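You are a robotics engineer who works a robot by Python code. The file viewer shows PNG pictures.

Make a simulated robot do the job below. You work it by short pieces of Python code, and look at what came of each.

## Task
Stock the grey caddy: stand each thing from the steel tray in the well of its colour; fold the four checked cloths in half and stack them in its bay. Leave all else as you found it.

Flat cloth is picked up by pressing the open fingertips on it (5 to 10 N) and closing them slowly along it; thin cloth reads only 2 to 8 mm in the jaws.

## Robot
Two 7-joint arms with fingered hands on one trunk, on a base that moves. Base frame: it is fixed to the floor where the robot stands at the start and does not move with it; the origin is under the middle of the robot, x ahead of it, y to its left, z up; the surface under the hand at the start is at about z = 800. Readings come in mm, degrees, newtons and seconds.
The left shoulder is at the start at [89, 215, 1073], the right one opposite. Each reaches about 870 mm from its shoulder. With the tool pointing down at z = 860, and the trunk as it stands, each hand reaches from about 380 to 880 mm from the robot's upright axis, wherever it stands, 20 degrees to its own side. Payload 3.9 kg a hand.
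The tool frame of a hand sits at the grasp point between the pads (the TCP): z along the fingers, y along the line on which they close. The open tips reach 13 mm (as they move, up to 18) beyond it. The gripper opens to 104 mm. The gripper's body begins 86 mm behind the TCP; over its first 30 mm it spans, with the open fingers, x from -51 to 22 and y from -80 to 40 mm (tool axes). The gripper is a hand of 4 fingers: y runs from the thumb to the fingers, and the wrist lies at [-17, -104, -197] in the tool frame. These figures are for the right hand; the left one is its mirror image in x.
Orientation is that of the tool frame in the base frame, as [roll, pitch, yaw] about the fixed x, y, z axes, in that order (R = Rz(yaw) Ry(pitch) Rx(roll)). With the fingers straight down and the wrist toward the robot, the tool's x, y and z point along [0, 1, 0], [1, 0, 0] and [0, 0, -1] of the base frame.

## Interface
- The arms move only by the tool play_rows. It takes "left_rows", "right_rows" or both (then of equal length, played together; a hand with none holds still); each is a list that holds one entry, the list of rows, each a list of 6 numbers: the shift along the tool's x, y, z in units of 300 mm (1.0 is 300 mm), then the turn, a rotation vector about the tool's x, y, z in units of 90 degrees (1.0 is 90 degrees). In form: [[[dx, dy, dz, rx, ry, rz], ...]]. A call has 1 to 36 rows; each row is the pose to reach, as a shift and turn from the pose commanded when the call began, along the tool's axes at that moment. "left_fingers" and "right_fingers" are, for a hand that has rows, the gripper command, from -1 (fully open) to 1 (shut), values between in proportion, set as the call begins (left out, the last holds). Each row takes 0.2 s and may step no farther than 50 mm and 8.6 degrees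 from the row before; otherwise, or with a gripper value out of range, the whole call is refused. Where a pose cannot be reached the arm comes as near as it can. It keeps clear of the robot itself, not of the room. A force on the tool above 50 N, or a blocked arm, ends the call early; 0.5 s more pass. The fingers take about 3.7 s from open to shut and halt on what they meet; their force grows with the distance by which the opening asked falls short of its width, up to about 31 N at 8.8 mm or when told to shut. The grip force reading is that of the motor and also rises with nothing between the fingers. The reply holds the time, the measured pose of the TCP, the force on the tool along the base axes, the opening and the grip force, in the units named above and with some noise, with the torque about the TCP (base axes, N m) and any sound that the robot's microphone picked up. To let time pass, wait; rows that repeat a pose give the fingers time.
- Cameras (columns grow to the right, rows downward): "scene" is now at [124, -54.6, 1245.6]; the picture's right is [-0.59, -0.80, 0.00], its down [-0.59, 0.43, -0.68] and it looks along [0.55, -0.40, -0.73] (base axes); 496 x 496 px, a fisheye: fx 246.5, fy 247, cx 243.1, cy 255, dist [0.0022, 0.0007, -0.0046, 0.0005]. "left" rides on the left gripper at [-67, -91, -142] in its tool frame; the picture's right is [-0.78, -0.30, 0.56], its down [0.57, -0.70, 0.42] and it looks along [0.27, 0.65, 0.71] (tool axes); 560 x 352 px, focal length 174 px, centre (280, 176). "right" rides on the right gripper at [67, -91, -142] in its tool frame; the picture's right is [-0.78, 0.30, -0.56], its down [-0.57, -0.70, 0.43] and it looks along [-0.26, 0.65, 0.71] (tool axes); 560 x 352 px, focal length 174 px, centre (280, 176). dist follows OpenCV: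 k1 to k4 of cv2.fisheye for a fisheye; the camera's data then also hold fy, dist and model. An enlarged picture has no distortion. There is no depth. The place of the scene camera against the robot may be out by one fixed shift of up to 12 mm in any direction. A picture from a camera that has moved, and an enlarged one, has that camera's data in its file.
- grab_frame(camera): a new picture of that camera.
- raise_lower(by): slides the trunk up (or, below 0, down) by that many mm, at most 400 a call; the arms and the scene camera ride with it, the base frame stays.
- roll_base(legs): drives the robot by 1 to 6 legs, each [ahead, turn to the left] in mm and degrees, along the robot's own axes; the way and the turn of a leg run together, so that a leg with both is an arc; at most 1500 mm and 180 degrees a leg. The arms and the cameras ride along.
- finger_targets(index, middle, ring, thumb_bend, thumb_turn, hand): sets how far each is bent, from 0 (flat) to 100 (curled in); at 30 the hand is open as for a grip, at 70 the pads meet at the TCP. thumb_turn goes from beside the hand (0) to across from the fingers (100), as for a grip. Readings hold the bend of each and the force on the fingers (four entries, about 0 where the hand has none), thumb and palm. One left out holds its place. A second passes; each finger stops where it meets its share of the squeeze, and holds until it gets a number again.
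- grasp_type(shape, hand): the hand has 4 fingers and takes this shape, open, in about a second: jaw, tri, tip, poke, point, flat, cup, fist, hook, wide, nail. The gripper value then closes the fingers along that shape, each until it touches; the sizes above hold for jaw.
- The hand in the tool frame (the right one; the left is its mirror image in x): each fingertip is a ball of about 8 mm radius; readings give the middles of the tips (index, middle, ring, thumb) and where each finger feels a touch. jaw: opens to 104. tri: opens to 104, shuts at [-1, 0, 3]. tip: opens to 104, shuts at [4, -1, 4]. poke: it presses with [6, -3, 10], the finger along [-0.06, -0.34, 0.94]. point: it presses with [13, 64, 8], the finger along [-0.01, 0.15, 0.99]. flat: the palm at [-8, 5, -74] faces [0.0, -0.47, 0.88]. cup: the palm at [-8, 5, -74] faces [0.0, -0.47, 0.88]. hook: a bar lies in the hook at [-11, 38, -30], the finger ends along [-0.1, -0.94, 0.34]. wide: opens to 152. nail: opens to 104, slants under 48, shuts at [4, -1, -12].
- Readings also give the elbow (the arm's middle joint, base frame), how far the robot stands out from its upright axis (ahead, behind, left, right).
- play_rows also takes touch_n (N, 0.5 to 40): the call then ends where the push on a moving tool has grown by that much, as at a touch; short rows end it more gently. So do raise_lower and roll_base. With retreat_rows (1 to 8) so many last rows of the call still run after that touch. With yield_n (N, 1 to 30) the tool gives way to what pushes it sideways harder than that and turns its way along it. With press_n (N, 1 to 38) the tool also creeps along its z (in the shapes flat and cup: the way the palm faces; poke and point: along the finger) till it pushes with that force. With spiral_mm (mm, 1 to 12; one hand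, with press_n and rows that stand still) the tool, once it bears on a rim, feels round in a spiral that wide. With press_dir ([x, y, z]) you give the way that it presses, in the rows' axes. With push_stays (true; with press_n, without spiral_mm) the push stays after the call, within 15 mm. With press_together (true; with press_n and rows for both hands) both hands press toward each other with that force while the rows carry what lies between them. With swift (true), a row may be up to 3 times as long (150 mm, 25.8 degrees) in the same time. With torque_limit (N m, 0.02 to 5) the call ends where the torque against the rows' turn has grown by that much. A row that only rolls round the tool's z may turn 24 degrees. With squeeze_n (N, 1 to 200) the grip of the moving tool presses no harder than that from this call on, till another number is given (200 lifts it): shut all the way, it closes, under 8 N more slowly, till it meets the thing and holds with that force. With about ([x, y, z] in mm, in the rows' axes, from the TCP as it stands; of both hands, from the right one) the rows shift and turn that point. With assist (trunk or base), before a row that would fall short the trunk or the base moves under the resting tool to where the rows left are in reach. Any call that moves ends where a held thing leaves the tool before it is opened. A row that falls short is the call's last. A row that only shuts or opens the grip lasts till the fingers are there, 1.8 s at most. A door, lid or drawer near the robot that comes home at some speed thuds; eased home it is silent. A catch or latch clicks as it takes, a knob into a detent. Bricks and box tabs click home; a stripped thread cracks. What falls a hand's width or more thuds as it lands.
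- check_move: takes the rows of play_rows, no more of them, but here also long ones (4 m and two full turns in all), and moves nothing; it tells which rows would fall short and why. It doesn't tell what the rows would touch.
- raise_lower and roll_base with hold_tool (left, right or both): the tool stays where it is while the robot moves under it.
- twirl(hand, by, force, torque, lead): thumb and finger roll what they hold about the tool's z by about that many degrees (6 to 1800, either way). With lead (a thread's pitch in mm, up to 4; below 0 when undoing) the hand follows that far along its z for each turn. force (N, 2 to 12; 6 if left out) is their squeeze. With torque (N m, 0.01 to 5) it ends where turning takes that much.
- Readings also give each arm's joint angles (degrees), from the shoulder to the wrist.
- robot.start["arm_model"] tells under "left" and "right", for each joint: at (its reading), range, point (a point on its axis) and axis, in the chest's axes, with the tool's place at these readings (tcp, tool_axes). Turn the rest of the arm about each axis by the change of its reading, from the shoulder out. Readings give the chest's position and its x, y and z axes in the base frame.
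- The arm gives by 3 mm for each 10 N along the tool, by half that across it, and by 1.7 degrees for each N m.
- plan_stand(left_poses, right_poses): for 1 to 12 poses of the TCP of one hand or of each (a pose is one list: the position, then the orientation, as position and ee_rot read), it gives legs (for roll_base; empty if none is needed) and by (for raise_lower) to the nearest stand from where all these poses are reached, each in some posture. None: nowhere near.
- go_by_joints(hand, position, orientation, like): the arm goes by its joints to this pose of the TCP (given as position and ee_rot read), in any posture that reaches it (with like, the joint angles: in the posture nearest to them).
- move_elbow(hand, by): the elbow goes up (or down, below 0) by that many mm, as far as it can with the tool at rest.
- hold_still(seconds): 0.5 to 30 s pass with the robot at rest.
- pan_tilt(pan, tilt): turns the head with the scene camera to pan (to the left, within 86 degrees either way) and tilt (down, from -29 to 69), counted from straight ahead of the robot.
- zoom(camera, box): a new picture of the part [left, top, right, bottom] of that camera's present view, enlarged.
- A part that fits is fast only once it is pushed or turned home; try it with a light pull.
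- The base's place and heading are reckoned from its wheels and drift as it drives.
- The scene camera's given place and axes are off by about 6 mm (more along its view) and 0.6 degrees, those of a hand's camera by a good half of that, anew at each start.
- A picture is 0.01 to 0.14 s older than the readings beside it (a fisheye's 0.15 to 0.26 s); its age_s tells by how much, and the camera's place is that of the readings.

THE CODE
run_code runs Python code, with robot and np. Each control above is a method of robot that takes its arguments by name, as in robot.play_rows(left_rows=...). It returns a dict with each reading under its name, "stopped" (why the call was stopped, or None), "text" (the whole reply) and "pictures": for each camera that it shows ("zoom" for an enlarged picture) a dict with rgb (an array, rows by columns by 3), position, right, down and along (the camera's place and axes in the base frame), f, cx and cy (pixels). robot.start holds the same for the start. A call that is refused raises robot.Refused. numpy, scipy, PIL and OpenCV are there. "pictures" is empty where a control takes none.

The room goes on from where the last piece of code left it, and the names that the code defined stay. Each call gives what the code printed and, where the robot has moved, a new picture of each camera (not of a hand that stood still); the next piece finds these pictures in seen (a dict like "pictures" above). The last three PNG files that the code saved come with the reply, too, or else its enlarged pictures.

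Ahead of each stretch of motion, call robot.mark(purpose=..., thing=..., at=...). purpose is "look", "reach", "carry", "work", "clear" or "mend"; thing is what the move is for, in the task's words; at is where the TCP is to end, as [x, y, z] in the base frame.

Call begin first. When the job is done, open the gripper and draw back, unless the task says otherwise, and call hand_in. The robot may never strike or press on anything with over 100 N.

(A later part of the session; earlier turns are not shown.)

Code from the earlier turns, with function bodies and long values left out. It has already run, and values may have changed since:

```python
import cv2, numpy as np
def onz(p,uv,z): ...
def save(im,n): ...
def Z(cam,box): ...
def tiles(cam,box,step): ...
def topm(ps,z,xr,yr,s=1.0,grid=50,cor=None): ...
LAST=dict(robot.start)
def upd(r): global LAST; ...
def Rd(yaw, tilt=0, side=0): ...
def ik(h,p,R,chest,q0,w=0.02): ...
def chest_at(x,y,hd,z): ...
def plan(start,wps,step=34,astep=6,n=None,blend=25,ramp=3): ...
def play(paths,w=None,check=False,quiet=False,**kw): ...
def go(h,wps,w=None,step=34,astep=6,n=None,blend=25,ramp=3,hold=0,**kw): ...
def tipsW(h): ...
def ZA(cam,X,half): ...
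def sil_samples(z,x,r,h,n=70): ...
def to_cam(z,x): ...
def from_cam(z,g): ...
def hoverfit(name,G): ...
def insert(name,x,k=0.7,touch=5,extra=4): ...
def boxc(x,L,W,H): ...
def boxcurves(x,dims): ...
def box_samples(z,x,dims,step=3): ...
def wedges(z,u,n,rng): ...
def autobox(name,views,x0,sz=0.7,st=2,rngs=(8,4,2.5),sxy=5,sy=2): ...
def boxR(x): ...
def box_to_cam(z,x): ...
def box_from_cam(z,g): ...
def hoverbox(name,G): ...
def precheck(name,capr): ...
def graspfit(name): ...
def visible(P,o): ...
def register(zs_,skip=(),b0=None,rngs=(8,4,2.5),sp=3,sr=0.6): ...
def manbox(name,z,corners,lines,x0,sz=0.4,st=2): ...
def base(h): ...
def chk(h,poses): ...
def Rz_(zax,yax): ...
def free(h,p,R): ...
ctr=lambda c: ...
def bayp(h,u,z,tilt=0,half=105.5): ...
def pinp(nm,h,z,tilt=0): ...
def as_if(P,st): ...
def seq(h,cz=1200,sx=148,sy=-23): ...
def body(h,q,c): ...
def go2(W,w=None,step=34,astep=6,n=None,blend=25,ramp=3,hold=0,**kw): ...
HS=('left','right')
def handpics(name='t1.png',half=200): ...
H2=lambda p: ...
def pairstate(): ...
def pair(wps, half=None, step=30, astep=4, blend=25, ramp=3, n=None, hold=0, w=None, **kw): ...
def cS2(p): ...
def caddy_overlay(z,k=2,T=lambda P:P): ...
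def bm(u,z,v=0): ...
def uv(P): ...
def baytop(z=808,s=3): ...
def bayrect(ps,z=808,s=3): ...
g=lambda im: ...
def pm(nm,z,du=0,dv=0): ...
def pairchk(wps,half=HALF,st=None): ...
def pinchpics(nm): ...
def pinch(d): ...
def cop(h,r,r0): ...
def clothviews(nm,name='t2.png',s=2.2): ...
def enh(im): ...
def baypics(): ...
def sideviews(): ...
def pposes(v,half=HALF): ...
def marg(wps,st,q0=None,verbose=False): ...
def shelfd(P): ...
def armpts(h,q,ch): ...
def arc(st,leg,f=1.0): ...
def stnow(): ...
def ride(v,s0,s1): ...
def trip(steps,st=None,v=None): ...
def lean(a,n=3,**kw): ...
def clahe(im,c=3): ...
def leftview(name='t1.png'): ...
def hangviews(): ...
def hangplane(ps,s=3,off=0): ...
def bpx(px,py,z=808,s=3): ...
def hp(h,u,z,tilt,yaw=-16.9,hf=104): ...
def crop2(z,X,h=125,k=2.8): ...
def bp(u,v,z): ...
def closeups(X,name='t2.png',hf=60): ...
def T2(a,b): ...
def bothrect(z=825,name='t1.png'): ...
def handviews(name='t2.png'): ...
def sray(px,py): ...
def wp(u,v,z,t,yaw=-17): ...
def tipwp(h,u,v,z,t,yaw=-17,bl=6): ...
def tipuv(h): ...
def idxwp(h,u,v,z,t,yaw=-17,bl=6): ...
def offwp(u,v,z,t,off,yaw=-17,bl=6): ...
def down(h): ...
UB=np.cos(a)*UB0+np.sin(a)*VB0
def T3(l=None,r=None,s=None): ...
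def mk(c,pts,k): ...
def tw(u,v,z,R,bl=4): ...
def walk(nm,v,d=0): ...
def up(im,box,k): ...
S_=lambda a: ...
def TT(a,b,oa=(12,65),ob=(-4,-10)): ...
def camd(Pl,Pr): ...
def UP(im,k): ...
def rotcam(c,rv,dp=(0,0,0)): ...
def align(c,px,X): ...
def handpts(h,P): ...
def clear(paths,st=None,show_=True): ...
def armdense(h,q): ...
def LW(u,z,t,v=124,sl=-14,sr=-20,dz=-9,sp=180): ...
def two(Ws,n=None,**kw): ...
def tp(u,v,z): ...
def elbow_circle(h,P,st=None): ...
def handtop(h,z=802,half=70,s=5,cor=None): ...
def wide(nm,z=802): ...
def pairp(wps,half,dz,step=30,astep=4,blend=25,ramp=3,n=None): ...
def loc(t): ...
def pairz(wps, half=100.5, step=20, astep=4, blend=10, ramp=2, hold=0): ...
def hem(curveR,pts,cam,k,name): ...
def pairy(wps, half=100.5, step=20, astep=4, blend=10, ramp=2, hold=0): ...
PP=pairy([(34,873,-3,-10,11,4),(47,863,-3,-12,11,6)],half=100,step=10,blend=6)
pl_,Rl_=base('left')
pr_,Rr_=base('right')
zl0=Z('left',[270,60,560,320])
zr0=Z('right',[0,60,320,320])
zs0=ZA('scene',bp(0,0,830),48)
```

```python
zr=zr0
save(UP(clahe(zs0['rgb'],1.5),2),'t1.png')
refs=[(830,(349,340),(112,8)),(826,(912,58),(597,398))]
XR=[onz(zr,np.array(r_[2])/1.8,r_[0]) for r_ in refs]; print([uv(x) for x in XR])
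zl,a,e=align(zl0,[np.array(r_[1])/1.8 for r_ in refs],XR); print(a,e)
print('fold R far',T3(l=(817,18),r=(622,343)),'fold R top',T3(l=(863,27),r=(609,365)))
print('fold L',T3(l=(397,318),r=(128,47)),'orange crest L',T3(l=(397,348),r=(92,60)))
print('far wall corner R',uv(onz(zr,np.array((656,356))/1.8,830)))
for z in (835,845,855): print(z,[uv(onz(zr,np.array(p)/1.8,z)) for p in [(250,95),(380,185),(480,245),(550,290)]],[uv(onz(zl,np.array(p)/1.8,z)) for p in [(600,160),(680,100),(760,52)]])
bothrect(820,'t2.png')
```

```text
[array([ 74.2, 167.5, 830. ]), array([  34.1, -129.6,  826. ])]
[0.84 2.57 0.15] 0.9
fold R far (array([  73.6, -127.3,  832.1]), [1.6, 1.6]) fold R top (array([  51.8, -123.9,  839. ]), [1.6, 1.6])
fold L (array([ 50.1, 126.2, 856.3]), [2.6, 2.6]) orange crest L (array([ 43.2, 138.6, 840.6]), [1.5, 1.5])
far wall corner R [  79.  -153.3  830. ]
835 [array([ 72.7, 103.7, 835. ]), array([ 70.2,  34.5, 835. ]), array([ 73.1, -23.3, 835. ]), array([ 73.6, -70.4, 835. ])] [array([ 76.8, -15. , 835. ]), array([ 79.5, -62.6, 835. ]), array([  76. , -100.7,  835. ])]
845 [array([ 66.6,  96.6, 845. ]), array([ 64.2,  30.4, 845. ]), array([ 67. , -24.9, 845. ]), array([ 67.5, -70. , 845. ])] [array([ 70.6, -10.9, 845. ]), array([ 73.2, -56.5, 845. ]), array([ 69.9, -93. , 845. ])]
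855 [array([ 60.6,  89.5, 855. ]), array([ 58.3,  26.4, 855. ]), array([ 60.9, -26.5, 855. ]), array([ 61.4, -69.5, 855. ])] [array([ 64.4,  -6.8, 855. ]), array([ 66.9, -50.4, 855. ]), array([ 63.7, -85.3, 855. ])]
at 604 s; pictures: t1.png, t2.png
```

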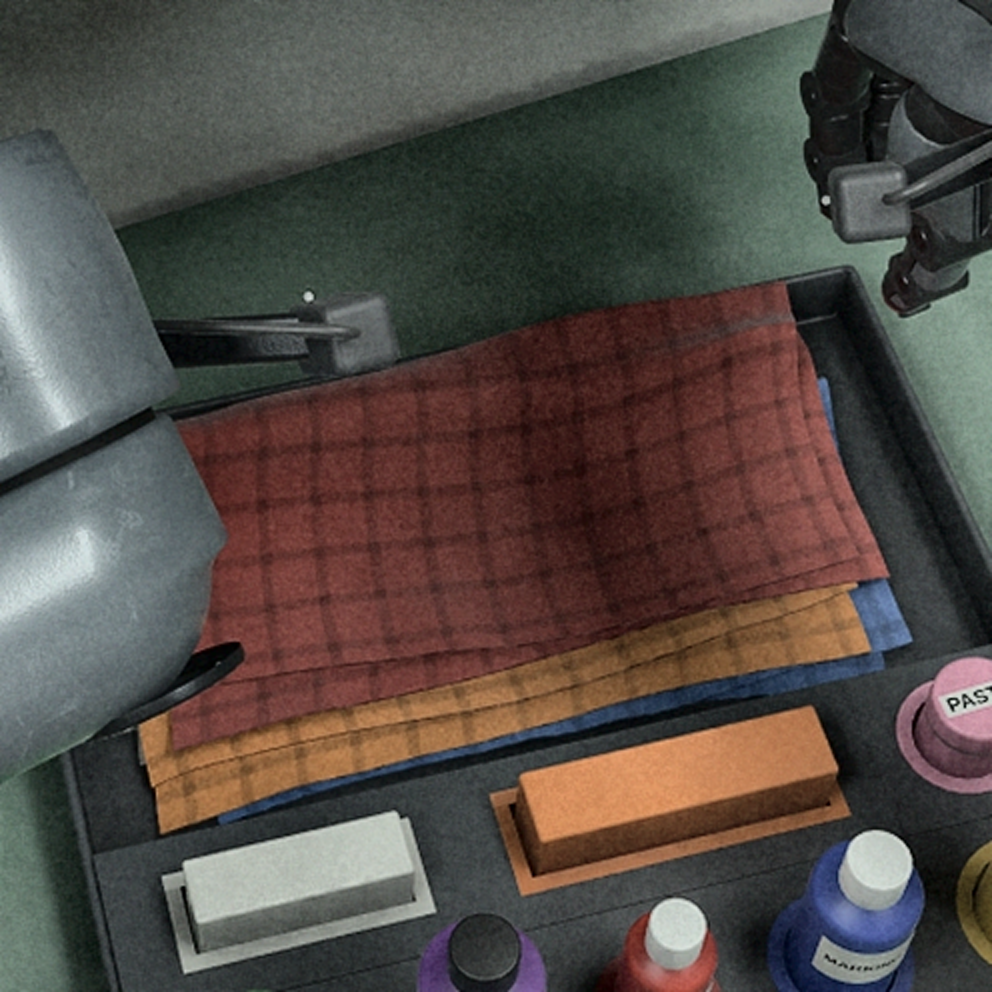

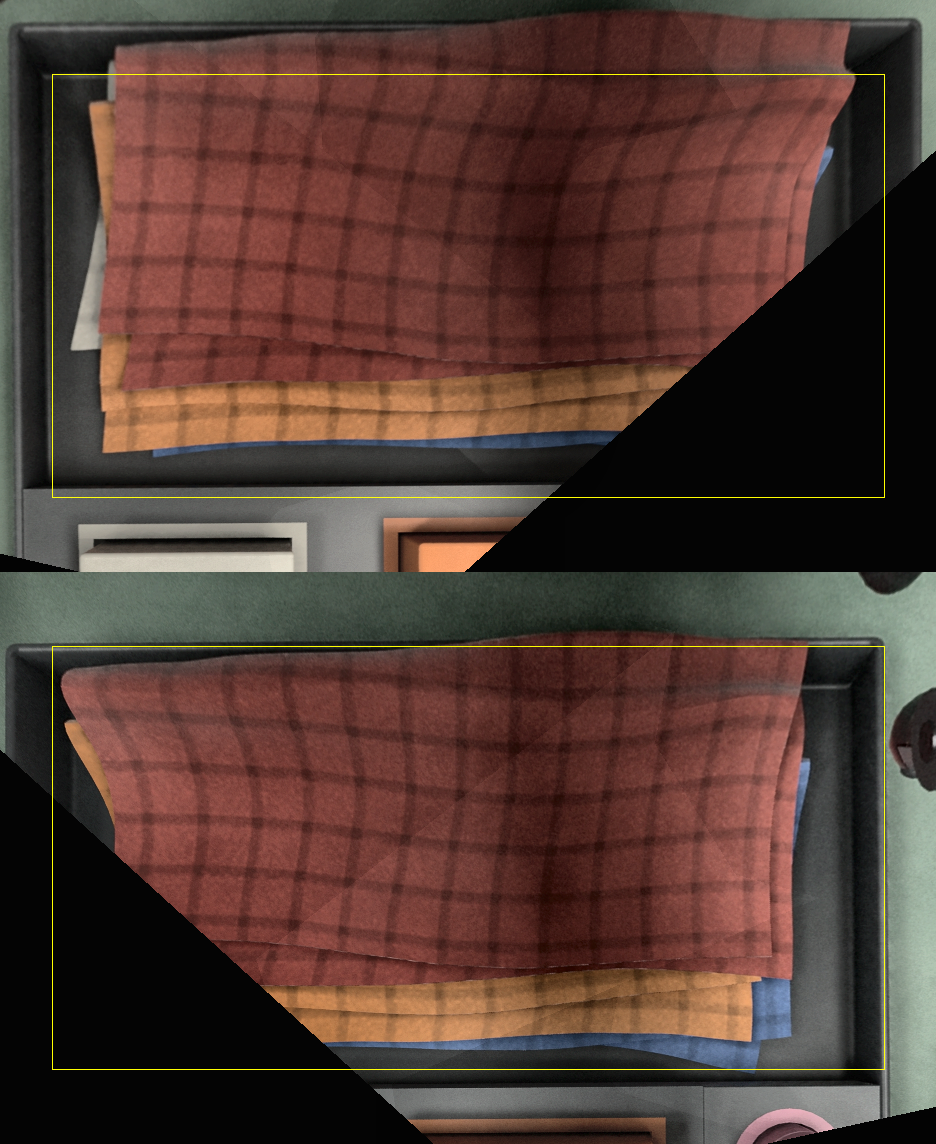

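```python
Rq=Rd(-16,-27); off=np.array([-0.35,20.5,4])
def tp(u,v,z): return (bp(u,v,z)-Rq@off,Rq)
WLf=[(bp(-10,215,950),Rd(-16,3)),(bp(-70,320,965),Rd(-18,6))]
WRf=[tp(-8,-85,880),tp(-20,-72,842),tp(-21,-72,826)]
n=10
P2={'left':plan(base('left'),WLf,n=n),'right':plan(base('right'),WRf,n=n,blend=15)}
clear(P2)
r=play(P2,check=True)
```

```text
l [ 17 156 930] hand 142 arm 96 cam 150 ep 0 j6:40 | r [  20 -126  924] hand 148 arm 97 cam 154 ep 0 j3:35 | cams 147
l [ 11 169 934] hand 137 arm 92 cam 146 ep 0 j6:40 | r [  15 -121  920] hand 150 arm 90 cam 153 ep 0 j3:32 | cams 157
l [  1 190 942] hand 131 arm 88 cam 141 ep 0 j4:38 | r [   7 -114  914] hand 156 arm 82 cam 153 ep 0 j3:29 | cams 173
l [-10 214 949] hand 124 arm 86 cam 137 ep 0 j4:33 | r [  -2 -106  908] hand 163 arm 75 cam 153 ep 0 j3:27 | cams 193
l [-23 238 953] hand 120 arm 87 cam 136 ep 0 j4:28 | r [-11 -97 902] hand 171 arm 72 cam 155 ep 0 j3:29 | cams 215
l [-36 261 957] hand 117 arm 92 cam 137 ep 0 j4:24 | r [-19 -90 896] hand 181 arm 65 cam 159 ep 0 j3:31 | cams 240
l [-50 285 960] hand 114 arm 97 cam 140 ep 0 j4:20 | r [-28 -80 881] hand 198 arm 73 cam 173 ep 0 j3:32 | cams 262
l [-61 304 963] hand 111 arm 103 cam 143 ep 0 j4:17 | r [-35 -74 858] hand 221 arm 90 cam 196 ep 0 j3:31 | cams 281
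l [-68 316 964] hand 110 arm 107 cam 145 ep 0 j4:16 | r [-37 -72 844] hand 235 arm 102 cam 210 ep 0 j3:31 | cams 297
l [-70 320 965] hand 109 arm 108 cam 146 ep 0 j4:15 | r [-37 -72 839] hand 240 arm 106 cam 215 ep 0 j3:30 | cams 302
every row is in reach
left fingertips at the last pose, as now bent (base frame): [[730.0, -112.0, 963.0], [736.0, -93.0, 963.0], [711.0, -65.0, 1018.0], [694.0, -91.0, 960.0]]
right fingertips at the last pose, as now bent (base frame): [[655.0, -479.0, 827.0], [650.0, -498.0, 827.0], [646.0, -517.0, 891.0], [618.0, -478.0, 847.0]]
at 604 s; pictures: scene
```

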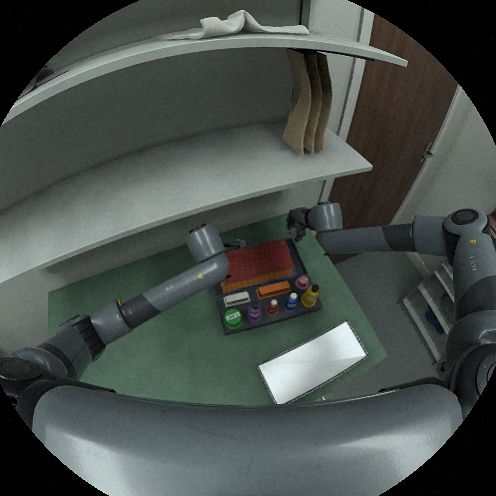

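```python
Rq=Rd(-16,-25)
WRf=[(bp(-14,-92,886),Rd(-16,-6)),(tp(-20,-72,842)[0],Rd(-16,-19)),tp(-21,-72,826)]
P2={'left':plan(base('left'),WLf,n=n),'right':plan(base('right'),WRf,n=n,blend=15)}
ch=chest_at(*stnow()); q=np.array(LAST['right_joint angles'],float); cl=[]
for P in P2['right']:
    q,_,_=ik('right',P[0],P[1],ch,q); cl.append(int(shelfd(armpts('right',q,ch)).min()))
print(cl); assert min(cl)>85
robot.mark(purpose='work',thing='red checked cloth',at=[float(x) for x in tp(-36,-72,820)[0]])
r=play(P2,w={'left':104})
print([uv(t) for t in tipsW('right')])
save(UP(g(ZA('scene',bp(10,-50,830),30)['rgb']),1.8),'t1.png'); save(UP(g(Z('right',[100,60,380,300])['rgb']),1.6),'t2.png')
```

```text
[101, 106, 114, 123, 121, 116, 110, 110, 110, 110]
t 606.5 stopped: None
left pos [713.0, -97.6, 965.2] rot [174.0, 0.2, 72.3] F [0.4, -0.1, -0.1] T [-0.01, 0.03, 0.0] w 101.6 gf 0.1
   tips [[-12.4, 58.6, 3.4], [10.7, 59.7, 4.4], [30.2, -5.7, -54.7], [-0.1, -60.1, 0.1]] ff [0.0, 0.1, 0.0, 0.0, 0.1, 0.0] q [-6.3, 61.5, -42.0, 128.4, -7.2, -63.8, 81.2] elbow [498.8, 283.8, 1208.9]
right pos [636.5, -482.4, 838.9] rot [-154.9, 0.0, 74.0] F [-0.9, -0.6, 0.9] T [0.09, -0.13, 0.0] w 25.6 gf 0.1
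   tips [[9.6, 20.3, 4.2], [-10.3, 20.7, 3.9], [-30.4, -7.5, -53.6], [0.5, -21.7, 1.9]] ff [0.0, 0.0, 0.0, 0.0, 0.0, 0.0] q [76.5, 30.9, -121.2, 73.3, 81.7, -30.6, 55.1] elbow [376.1, -516.9, 1315.1]
[array([-21.3, -61.5, 826.5]), array([-20.9, -81.4, 826.6]), array([ -22.1, -101.5,  890.6]), array([-58.4, -70.5, 846.4])]
at 607 s; pictures: scene, right, left, t1.png, t2.png
```

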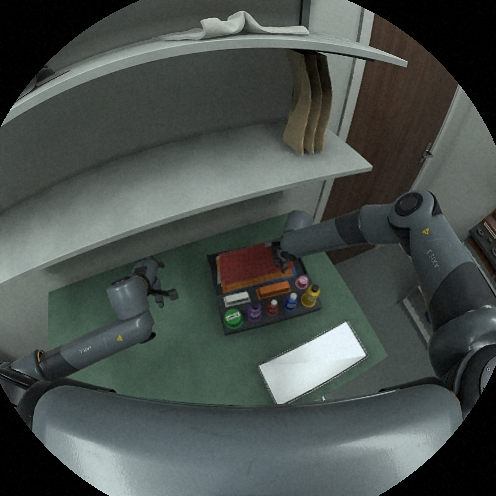

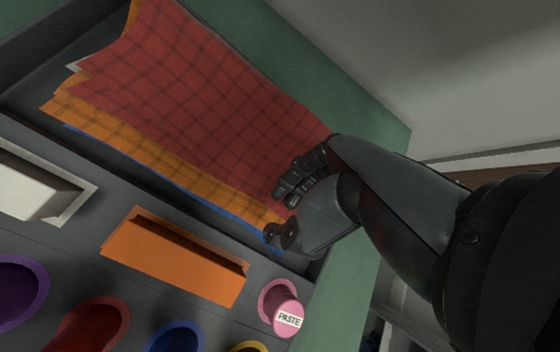

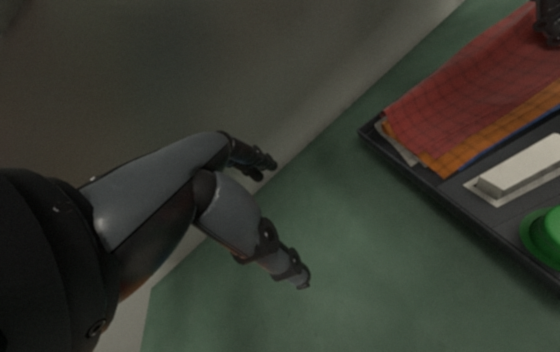

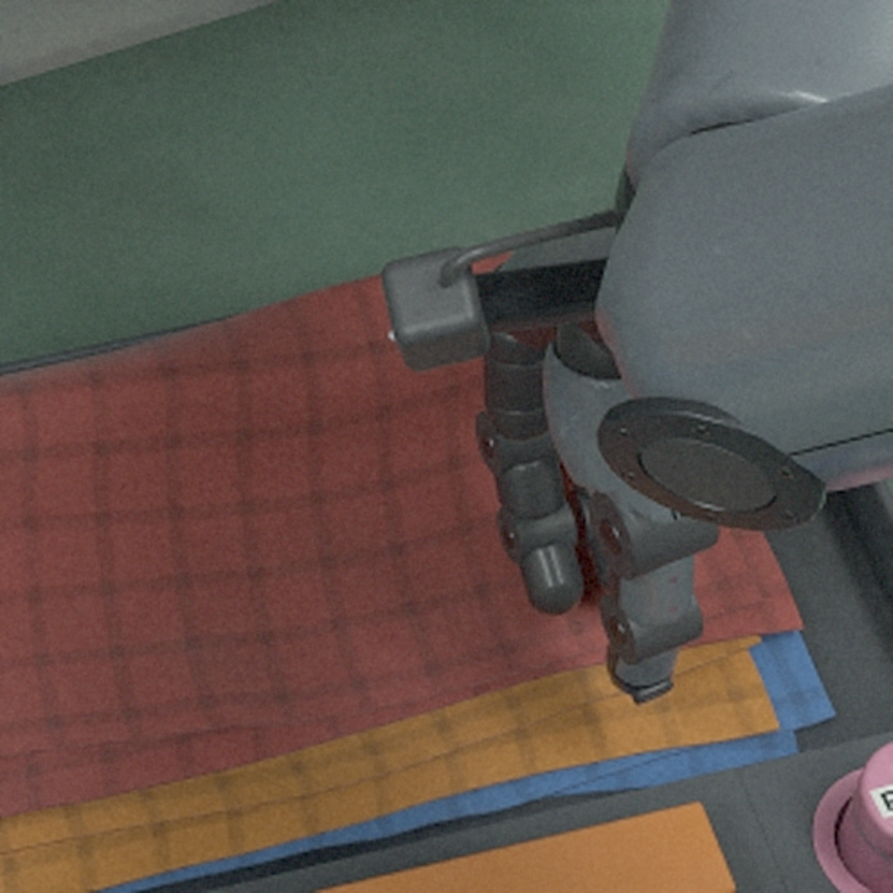

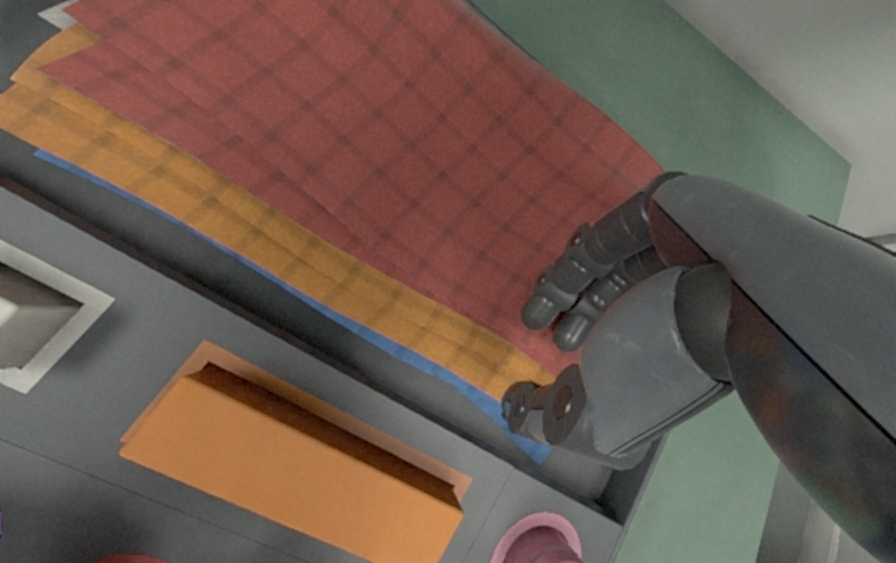

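```python
p0,R0=base('right'); p1=p0+[0,0,-4]
ps=[(p0+[0,0,-2.5],R0)]+[(p1,R0)]*4+plan((p1,R0),[(p1-14*UB,R0)],n=7)
r=play({'right':ps},press_n=2,press_dir=down('right'))
print([uv(t) for t in tipsW('right')])
save(UP(g(ZA('scene',bp(10,-50,830),30)['rgb']),1.8),'t1.png'); save(UP(g(Z('right',[100,60,380,300])['rgb']),1.6),'t2.png')
```

```text
t 609.1 stopped: None
right pos [623.4, -478.9, 833.0] rot [-155.0, -0.1, 74.0] F [-0.2, -1.0, 1.0] T [0.14, -0.02, 0.0] w 25.6 gf 0.1
   tips [[9.6, 20.3, 4.2], [-10.3, 20.7, 3.9], [-30.4, -7.5, -53.6], [0.5, -21.7, 1.9]] ff [0.0, 0.0, 0.0, 0.0, 0.0, 0.0] q [76.2, 32.3, -122.3, 76.4, 77.1, -29.5, 59.7] elbow [370.9, -521.8, 1315.0]
[array([-34.9, -61.7, 820.6]), array([-34.4, -81.6, 820.7]), array([ -35.7, -101.8,  884.7]), array([-72. , -70.7, 840.4])]
at 609 s; pictures: scene, right, t1.png, t2.png
```

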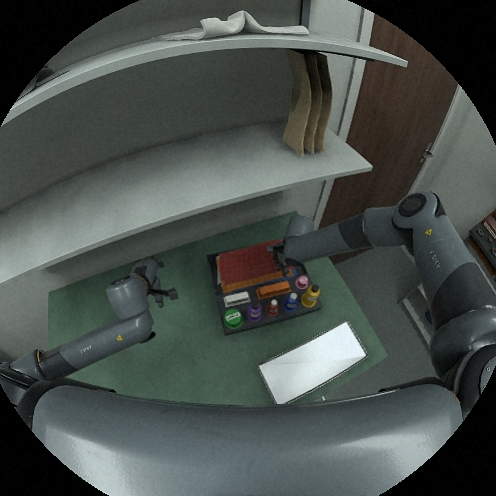

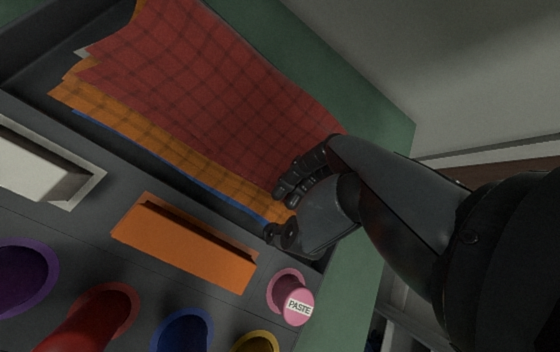

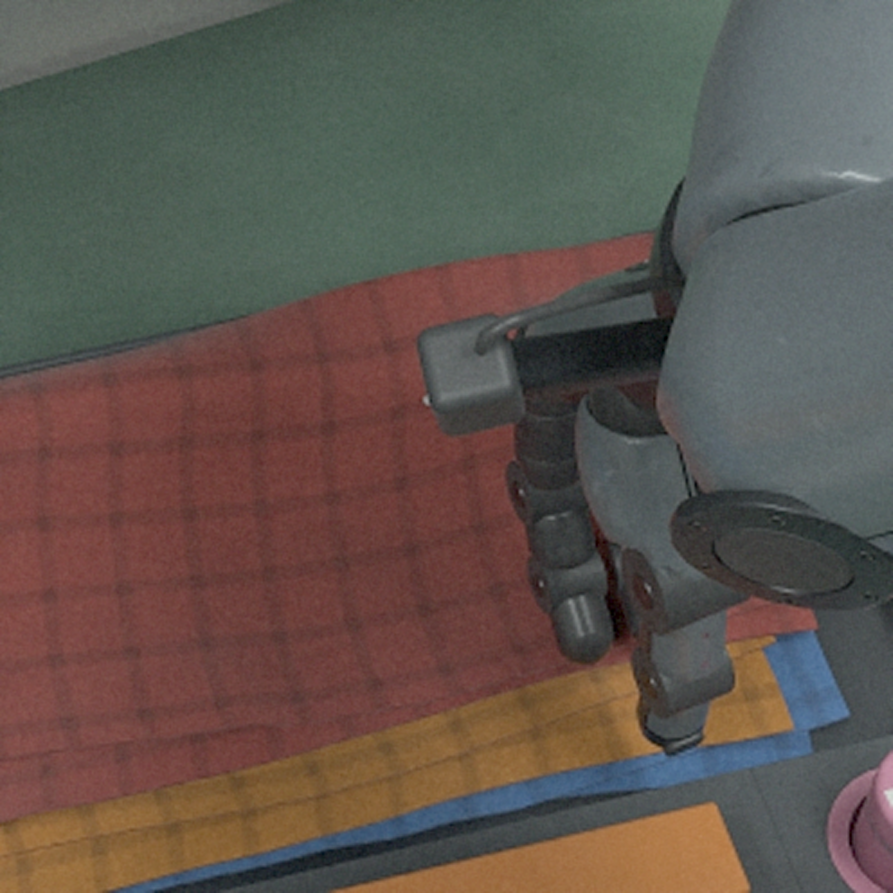

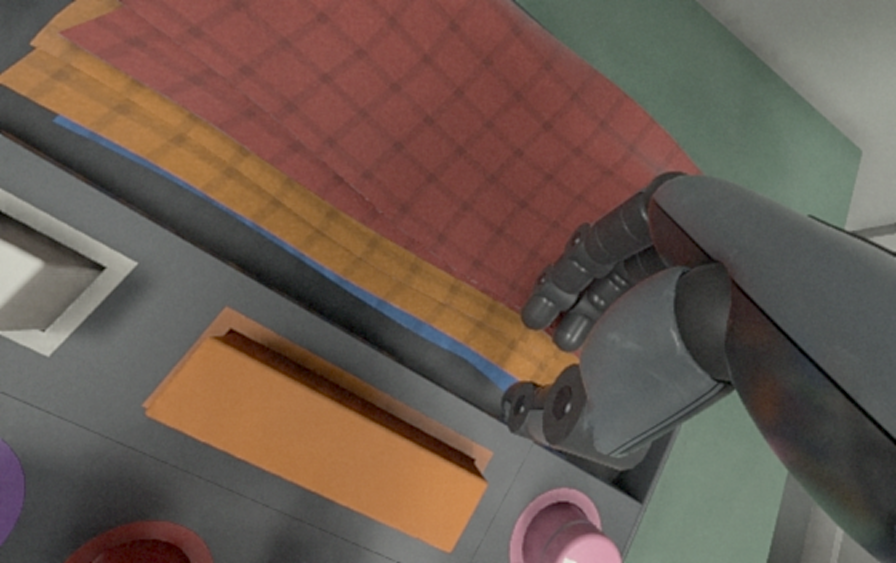

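```python
r=go('right',[tp(-27,-72,828),tp(-19,-72,822)],n=4,blend=4,quiet=True); F0=r['right_ft_force']
r=play({'right':[base('right')]*6},press_n=3.5,press_dir=down('right')); print(F0,[uv(t) for t in tipsW('right')[:2]])
if r['right_ft_force'][2]-F0[2]>1.2:
    p1,R0=base('right')
    r=play({'right':plan((p1,R0),[(p1-12*UB,R0)],n=6)},press_n=2.5,press_dir=down('right')); print([uv(t) for t in tipsW('right')])
save(UP(g(ZA('scene',bp(10,-50,830),30)['rgb']),1.8),'t1.png'); save(UP(g(Z('right',[100,60,380,300])['rgb']),1.6),'t2.png')
```

```text
t 611.8 stopped: None
right pos [637.7, -483.4, 830.1] rot [-155.0, -0.1, 74.0] F [-0.4, -1.1, 1.2] T [0.14, -0.09, 0.01] w 25.6 gf 0.1
   tips [[9.6, 20.3, 4.2], [-10.3, 20.7, 3.9], [-30.4, -7.5, -53.6], [0.5, -21.7, 1.9]] ff [0.1, 0.0, 0.0, 0.0, 0.1, 0.1] q [74.8, 29.9, -120.4, 71.0, 81.7, -30.6, 54.0] elbow [376.0, -513.8, 1304.9]
[-0.6, -0.7, 0.8] [array([-19.9, -62.1, 817.7]), array([-19.4, -82. , 817.8])]
at 612 s; pictures: scene, right, t1.png, t2.png
```

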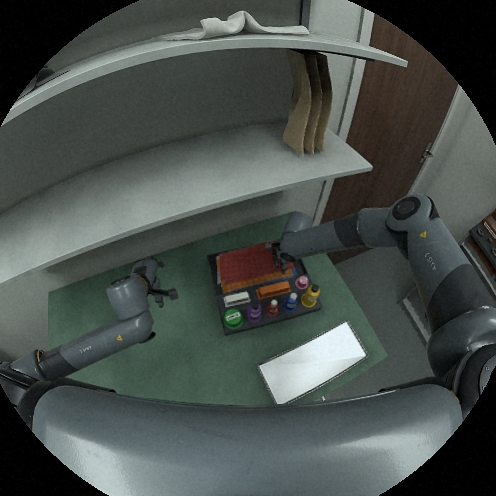

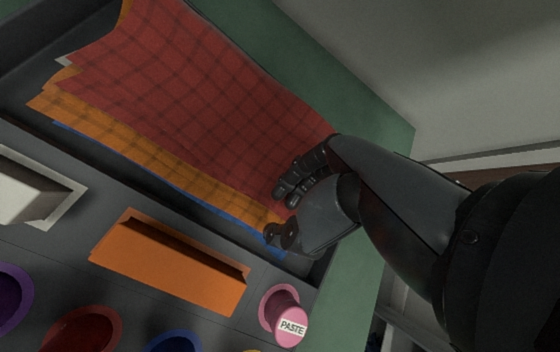

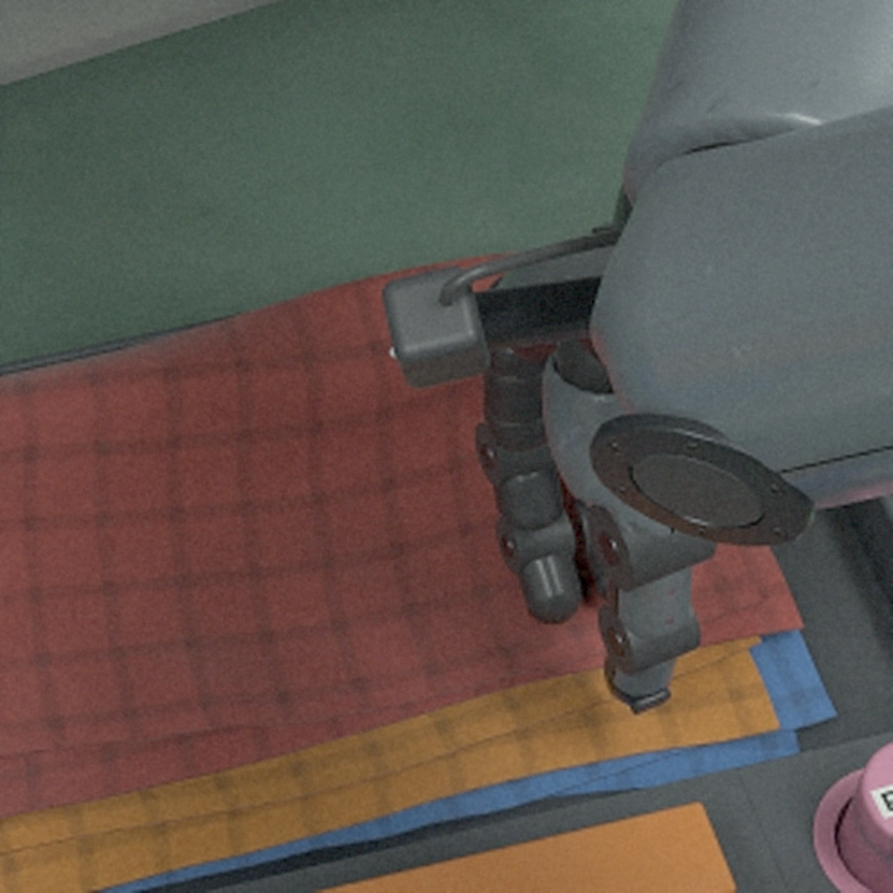

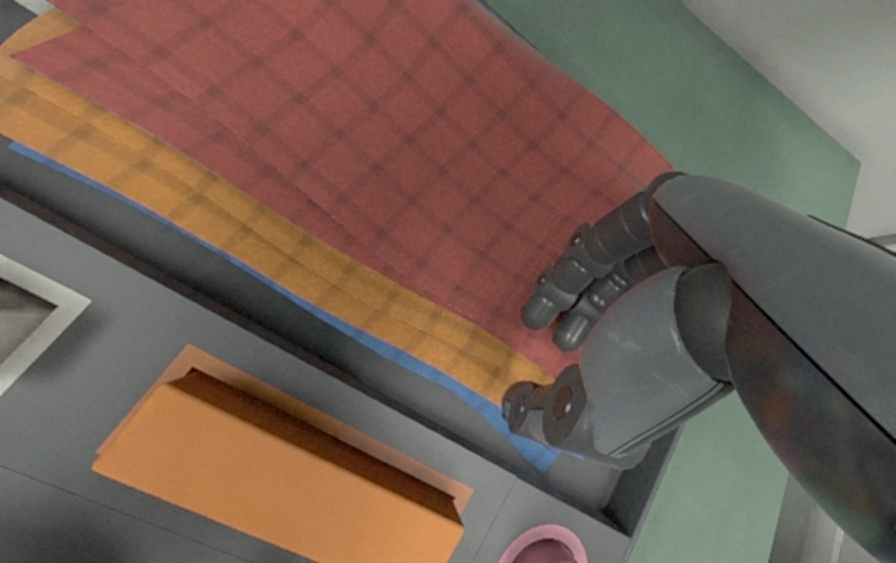

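```python
p1,R0=base('right')
r=play({'right':[(p1,R0)]*4+plan((p1,R0),[(p1-13*UB,R0)],n=6)},press_n=2.5,press_dir=down('right')); print([uv(t) for t in tipsW('right')])
save(UP(g(ZA('scene',bp(10,-50,830),30)['rgb']),1.8),'t1.png'); save(UP(g(Z('right',[100,60,380,300])['rgb']),1.6),'t2.png')
```

```text
t 614.2 stopped: None
right pos [625.9, -479.7, 828.4] rot [-155.1, 0.0, 74.0] F [0.7, -1.1, 2.7] T [0.04, -0.1, -0.01] w 26.0 gf 0.0
   tips [[9.6, 20.3, 4.2], [-10.3, 20.7, 3.9], [-30.4, -7.5, -53.6], [0.5, -21.7, 1.9]] ff [0.0, 0.1, 0.1, 0.0, 0.1, 0.0] q [75.1, 31.7, -121.5, 74.7, 77.4, -29.7, 58.5] elbow [371.0, -520.0, 1308.9]
[array([-32.2, -61.8, 816. ]), array([-31.8, -81.7, 816.1]), array([ -33.2, -101.8,  880.2]), array([-69.4, -70.8, 835.8])]
at 614 s; pictures: scene, right, t1.png, t2.png
```

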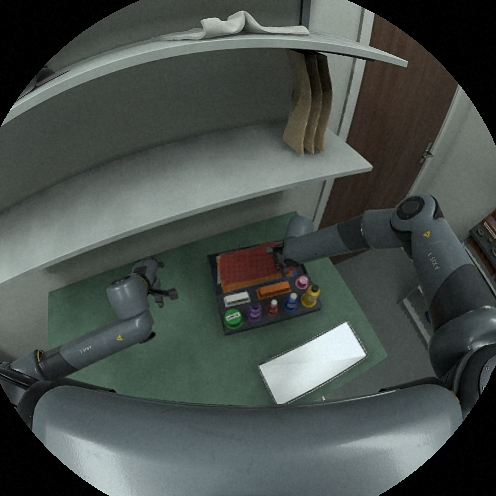

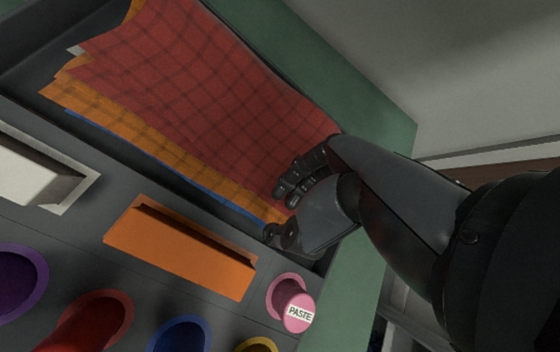

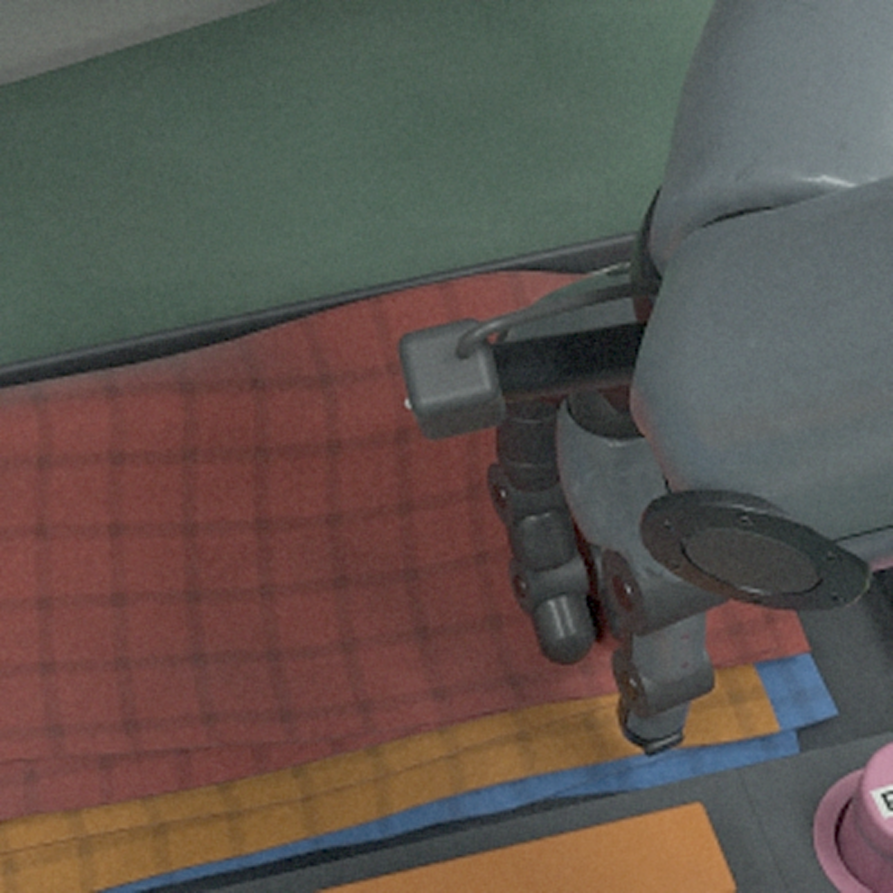

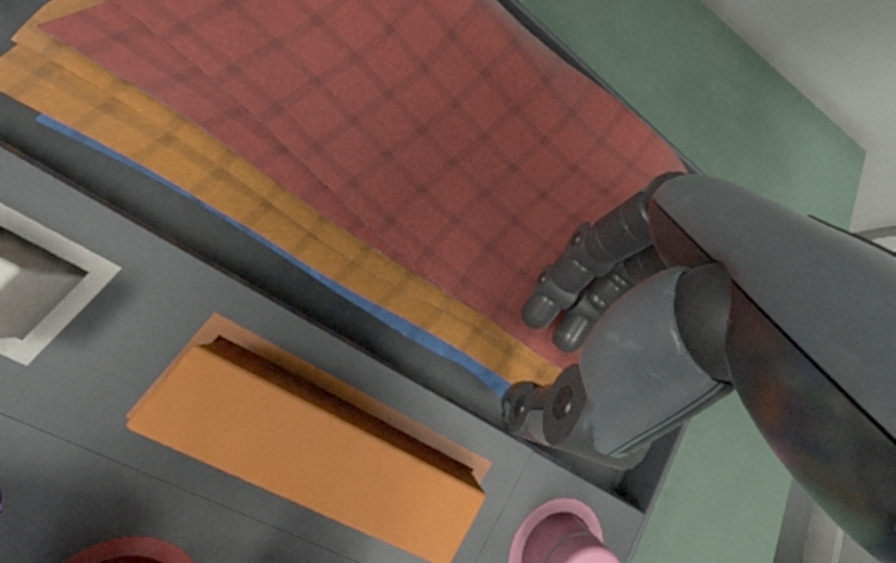

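```python
robot.mark(purpose='clear',thing='red checked cloth',at=[float(x) for x in bp(-70,-255,980)])
p0,R0=base('right')
r=go('right',[(p0+[0,0,24],Rd(-16,-22),8),(bp(-46,-92,892),Rd(-17,-9))],n=4,ramp=2,quiet=True)
ps=plan(base('right'),[(bp(-52,-160,945),Rd(-22,0)),(bp(-70,-255,980),Rd(-28,4))],blend=40,ramp=2)
ch=chest_at(*stnow()); q=np.array(LAST['right_joint angles'],float); cl=[]
for P in ps:
    q,_,_=ik('right',P[0],P[1],ch,q); cl.append(int(shelfd(armpts('right',q,ch)).min()))
print(cl); assert min(cl)>85
r=play({'right':ps},w=104)
save(clahe(baytop(818),1.5),'t1.png')
save(UP(g(ZA('scene',bp(-60,0,830),58)['rgb']),2),'t2.png')
save(UP(g(Z('right',[0,80,260,340])['rgb']),1.8),'t3.png')
```

```text
[130, 131, 133, 138, 143, 150, 156, 158]
t 617.6 stopped: None
right pos [554.7, -651.3, 979.9] rot [176.1, 0.2, 62.2] F [0.2, -0.8, 0.3] T [0.1, 0.04, 0.04] w 96.0 gf 0.0
   tips [[12.2, 57.7, 2.9], [-10.7, 59.9, 4.1], [-30.4, -7.5, -53.6], [0.8, -60.3, 1.4]] ff [0.0, 0.0, 0.0, 0.0, 0.0, 0.0] q [67.2, 79.5, -109.2, 104.3, 11.7, -25.6, 99.2] elbow [165.9, -611.0, 1380.1]
at 619 s; pictures: scene, right, t1.png, t2.png, t3.png
```

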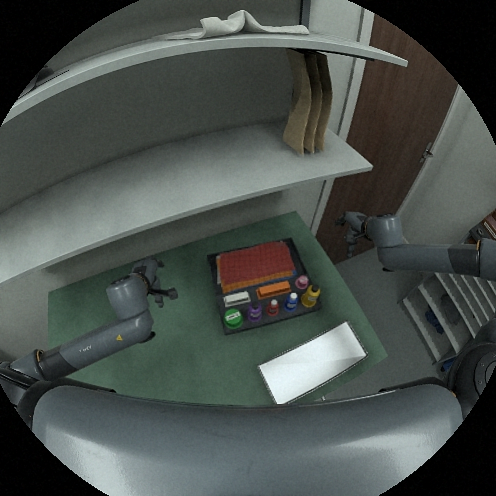

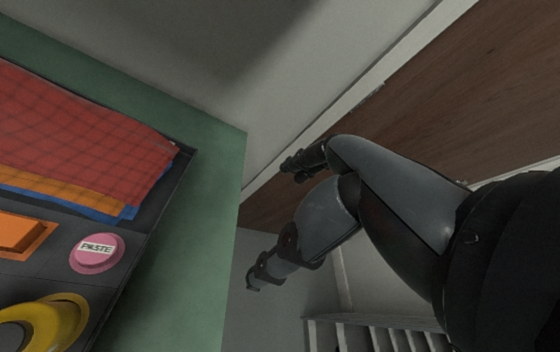

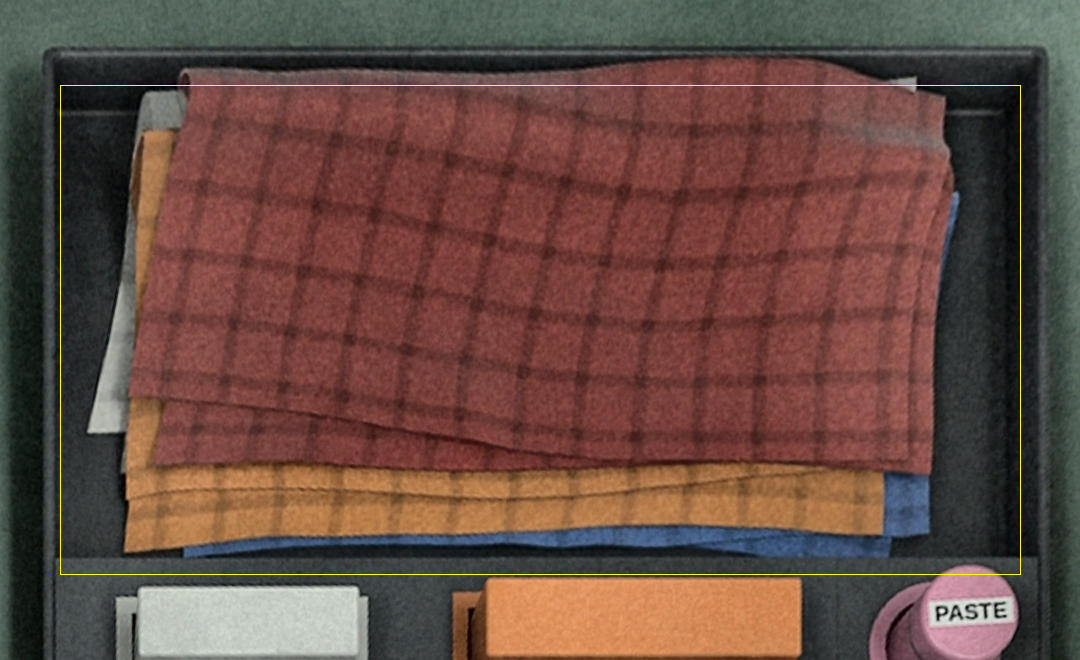

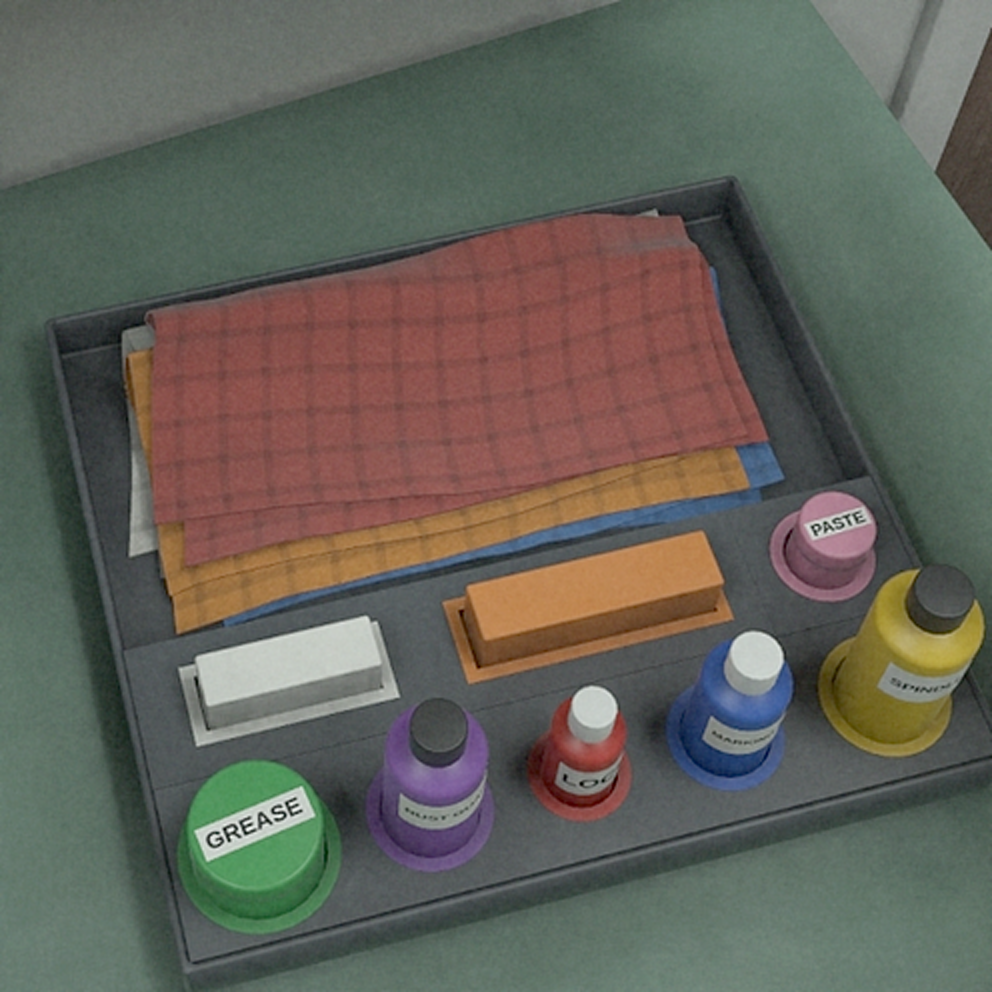

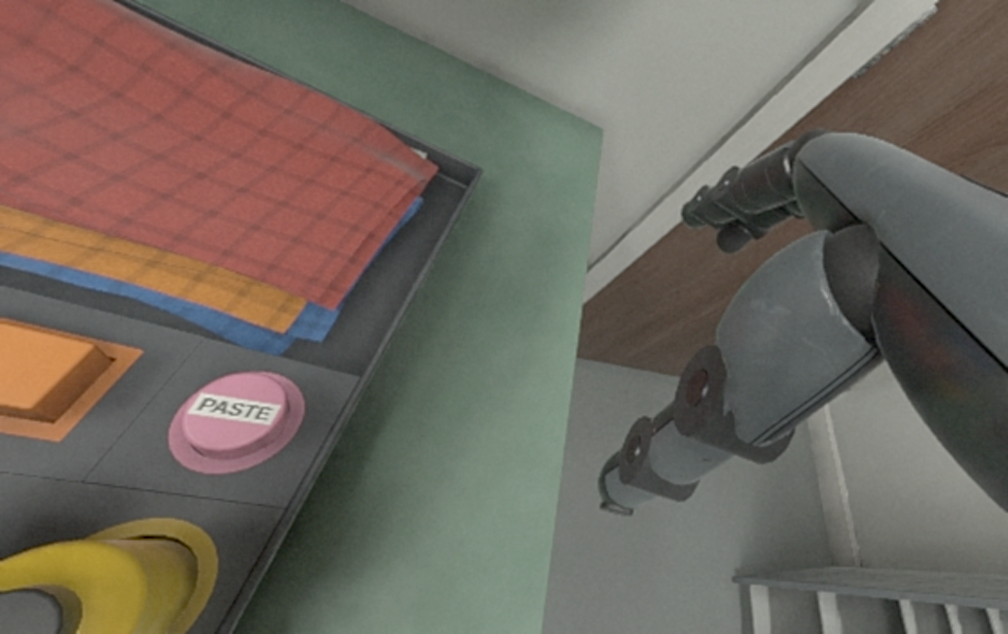

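```python
a=baytop(818)
r=upd(robot.hold_still(seconds=5)); print({h:(r[h+'_grip_width'],r[h+'_ft_force']) for h in HS})
b=baytop(818)
ga,gb=[cv2.GaussianBlur(cv2.cvtColor(x,cv2.COLOR_RGB2GRAY),(0,0),1.5) for x in (a,b)]
fl=cv2.calcOpticalFlowFarneback(ga,gb,None,0.5,3,41,3,7,1.5,0)[70:550,130:940]
print('largest shift in the pile, mm',np.percentile(np.linalg.norm(fl,axis=2),99)/3)
save(clahe(b,1.5),'t1.png')
save(np.hstack([robot.start['pictures']['scene']['rgb'],robot.grab_frame(camera='scene')['pictures']['scene']['rgb']]),'t2.png')
ps=[cS2(p) for p in tiles('scene',[190,220,400,420],110)]
save(topm(ps,812,(150,850),(-750,-120),1.4),'t3.png')
```

```text
{'left': (101.6, [0.2, 0.1, 0.0]), 'right': (96.0, [0.2, -0.7, 0.3])}
largest shift in the pile, mm 0.13679178
at 629 s; pictures: scene, t1.png, t2.png, t3.png
```

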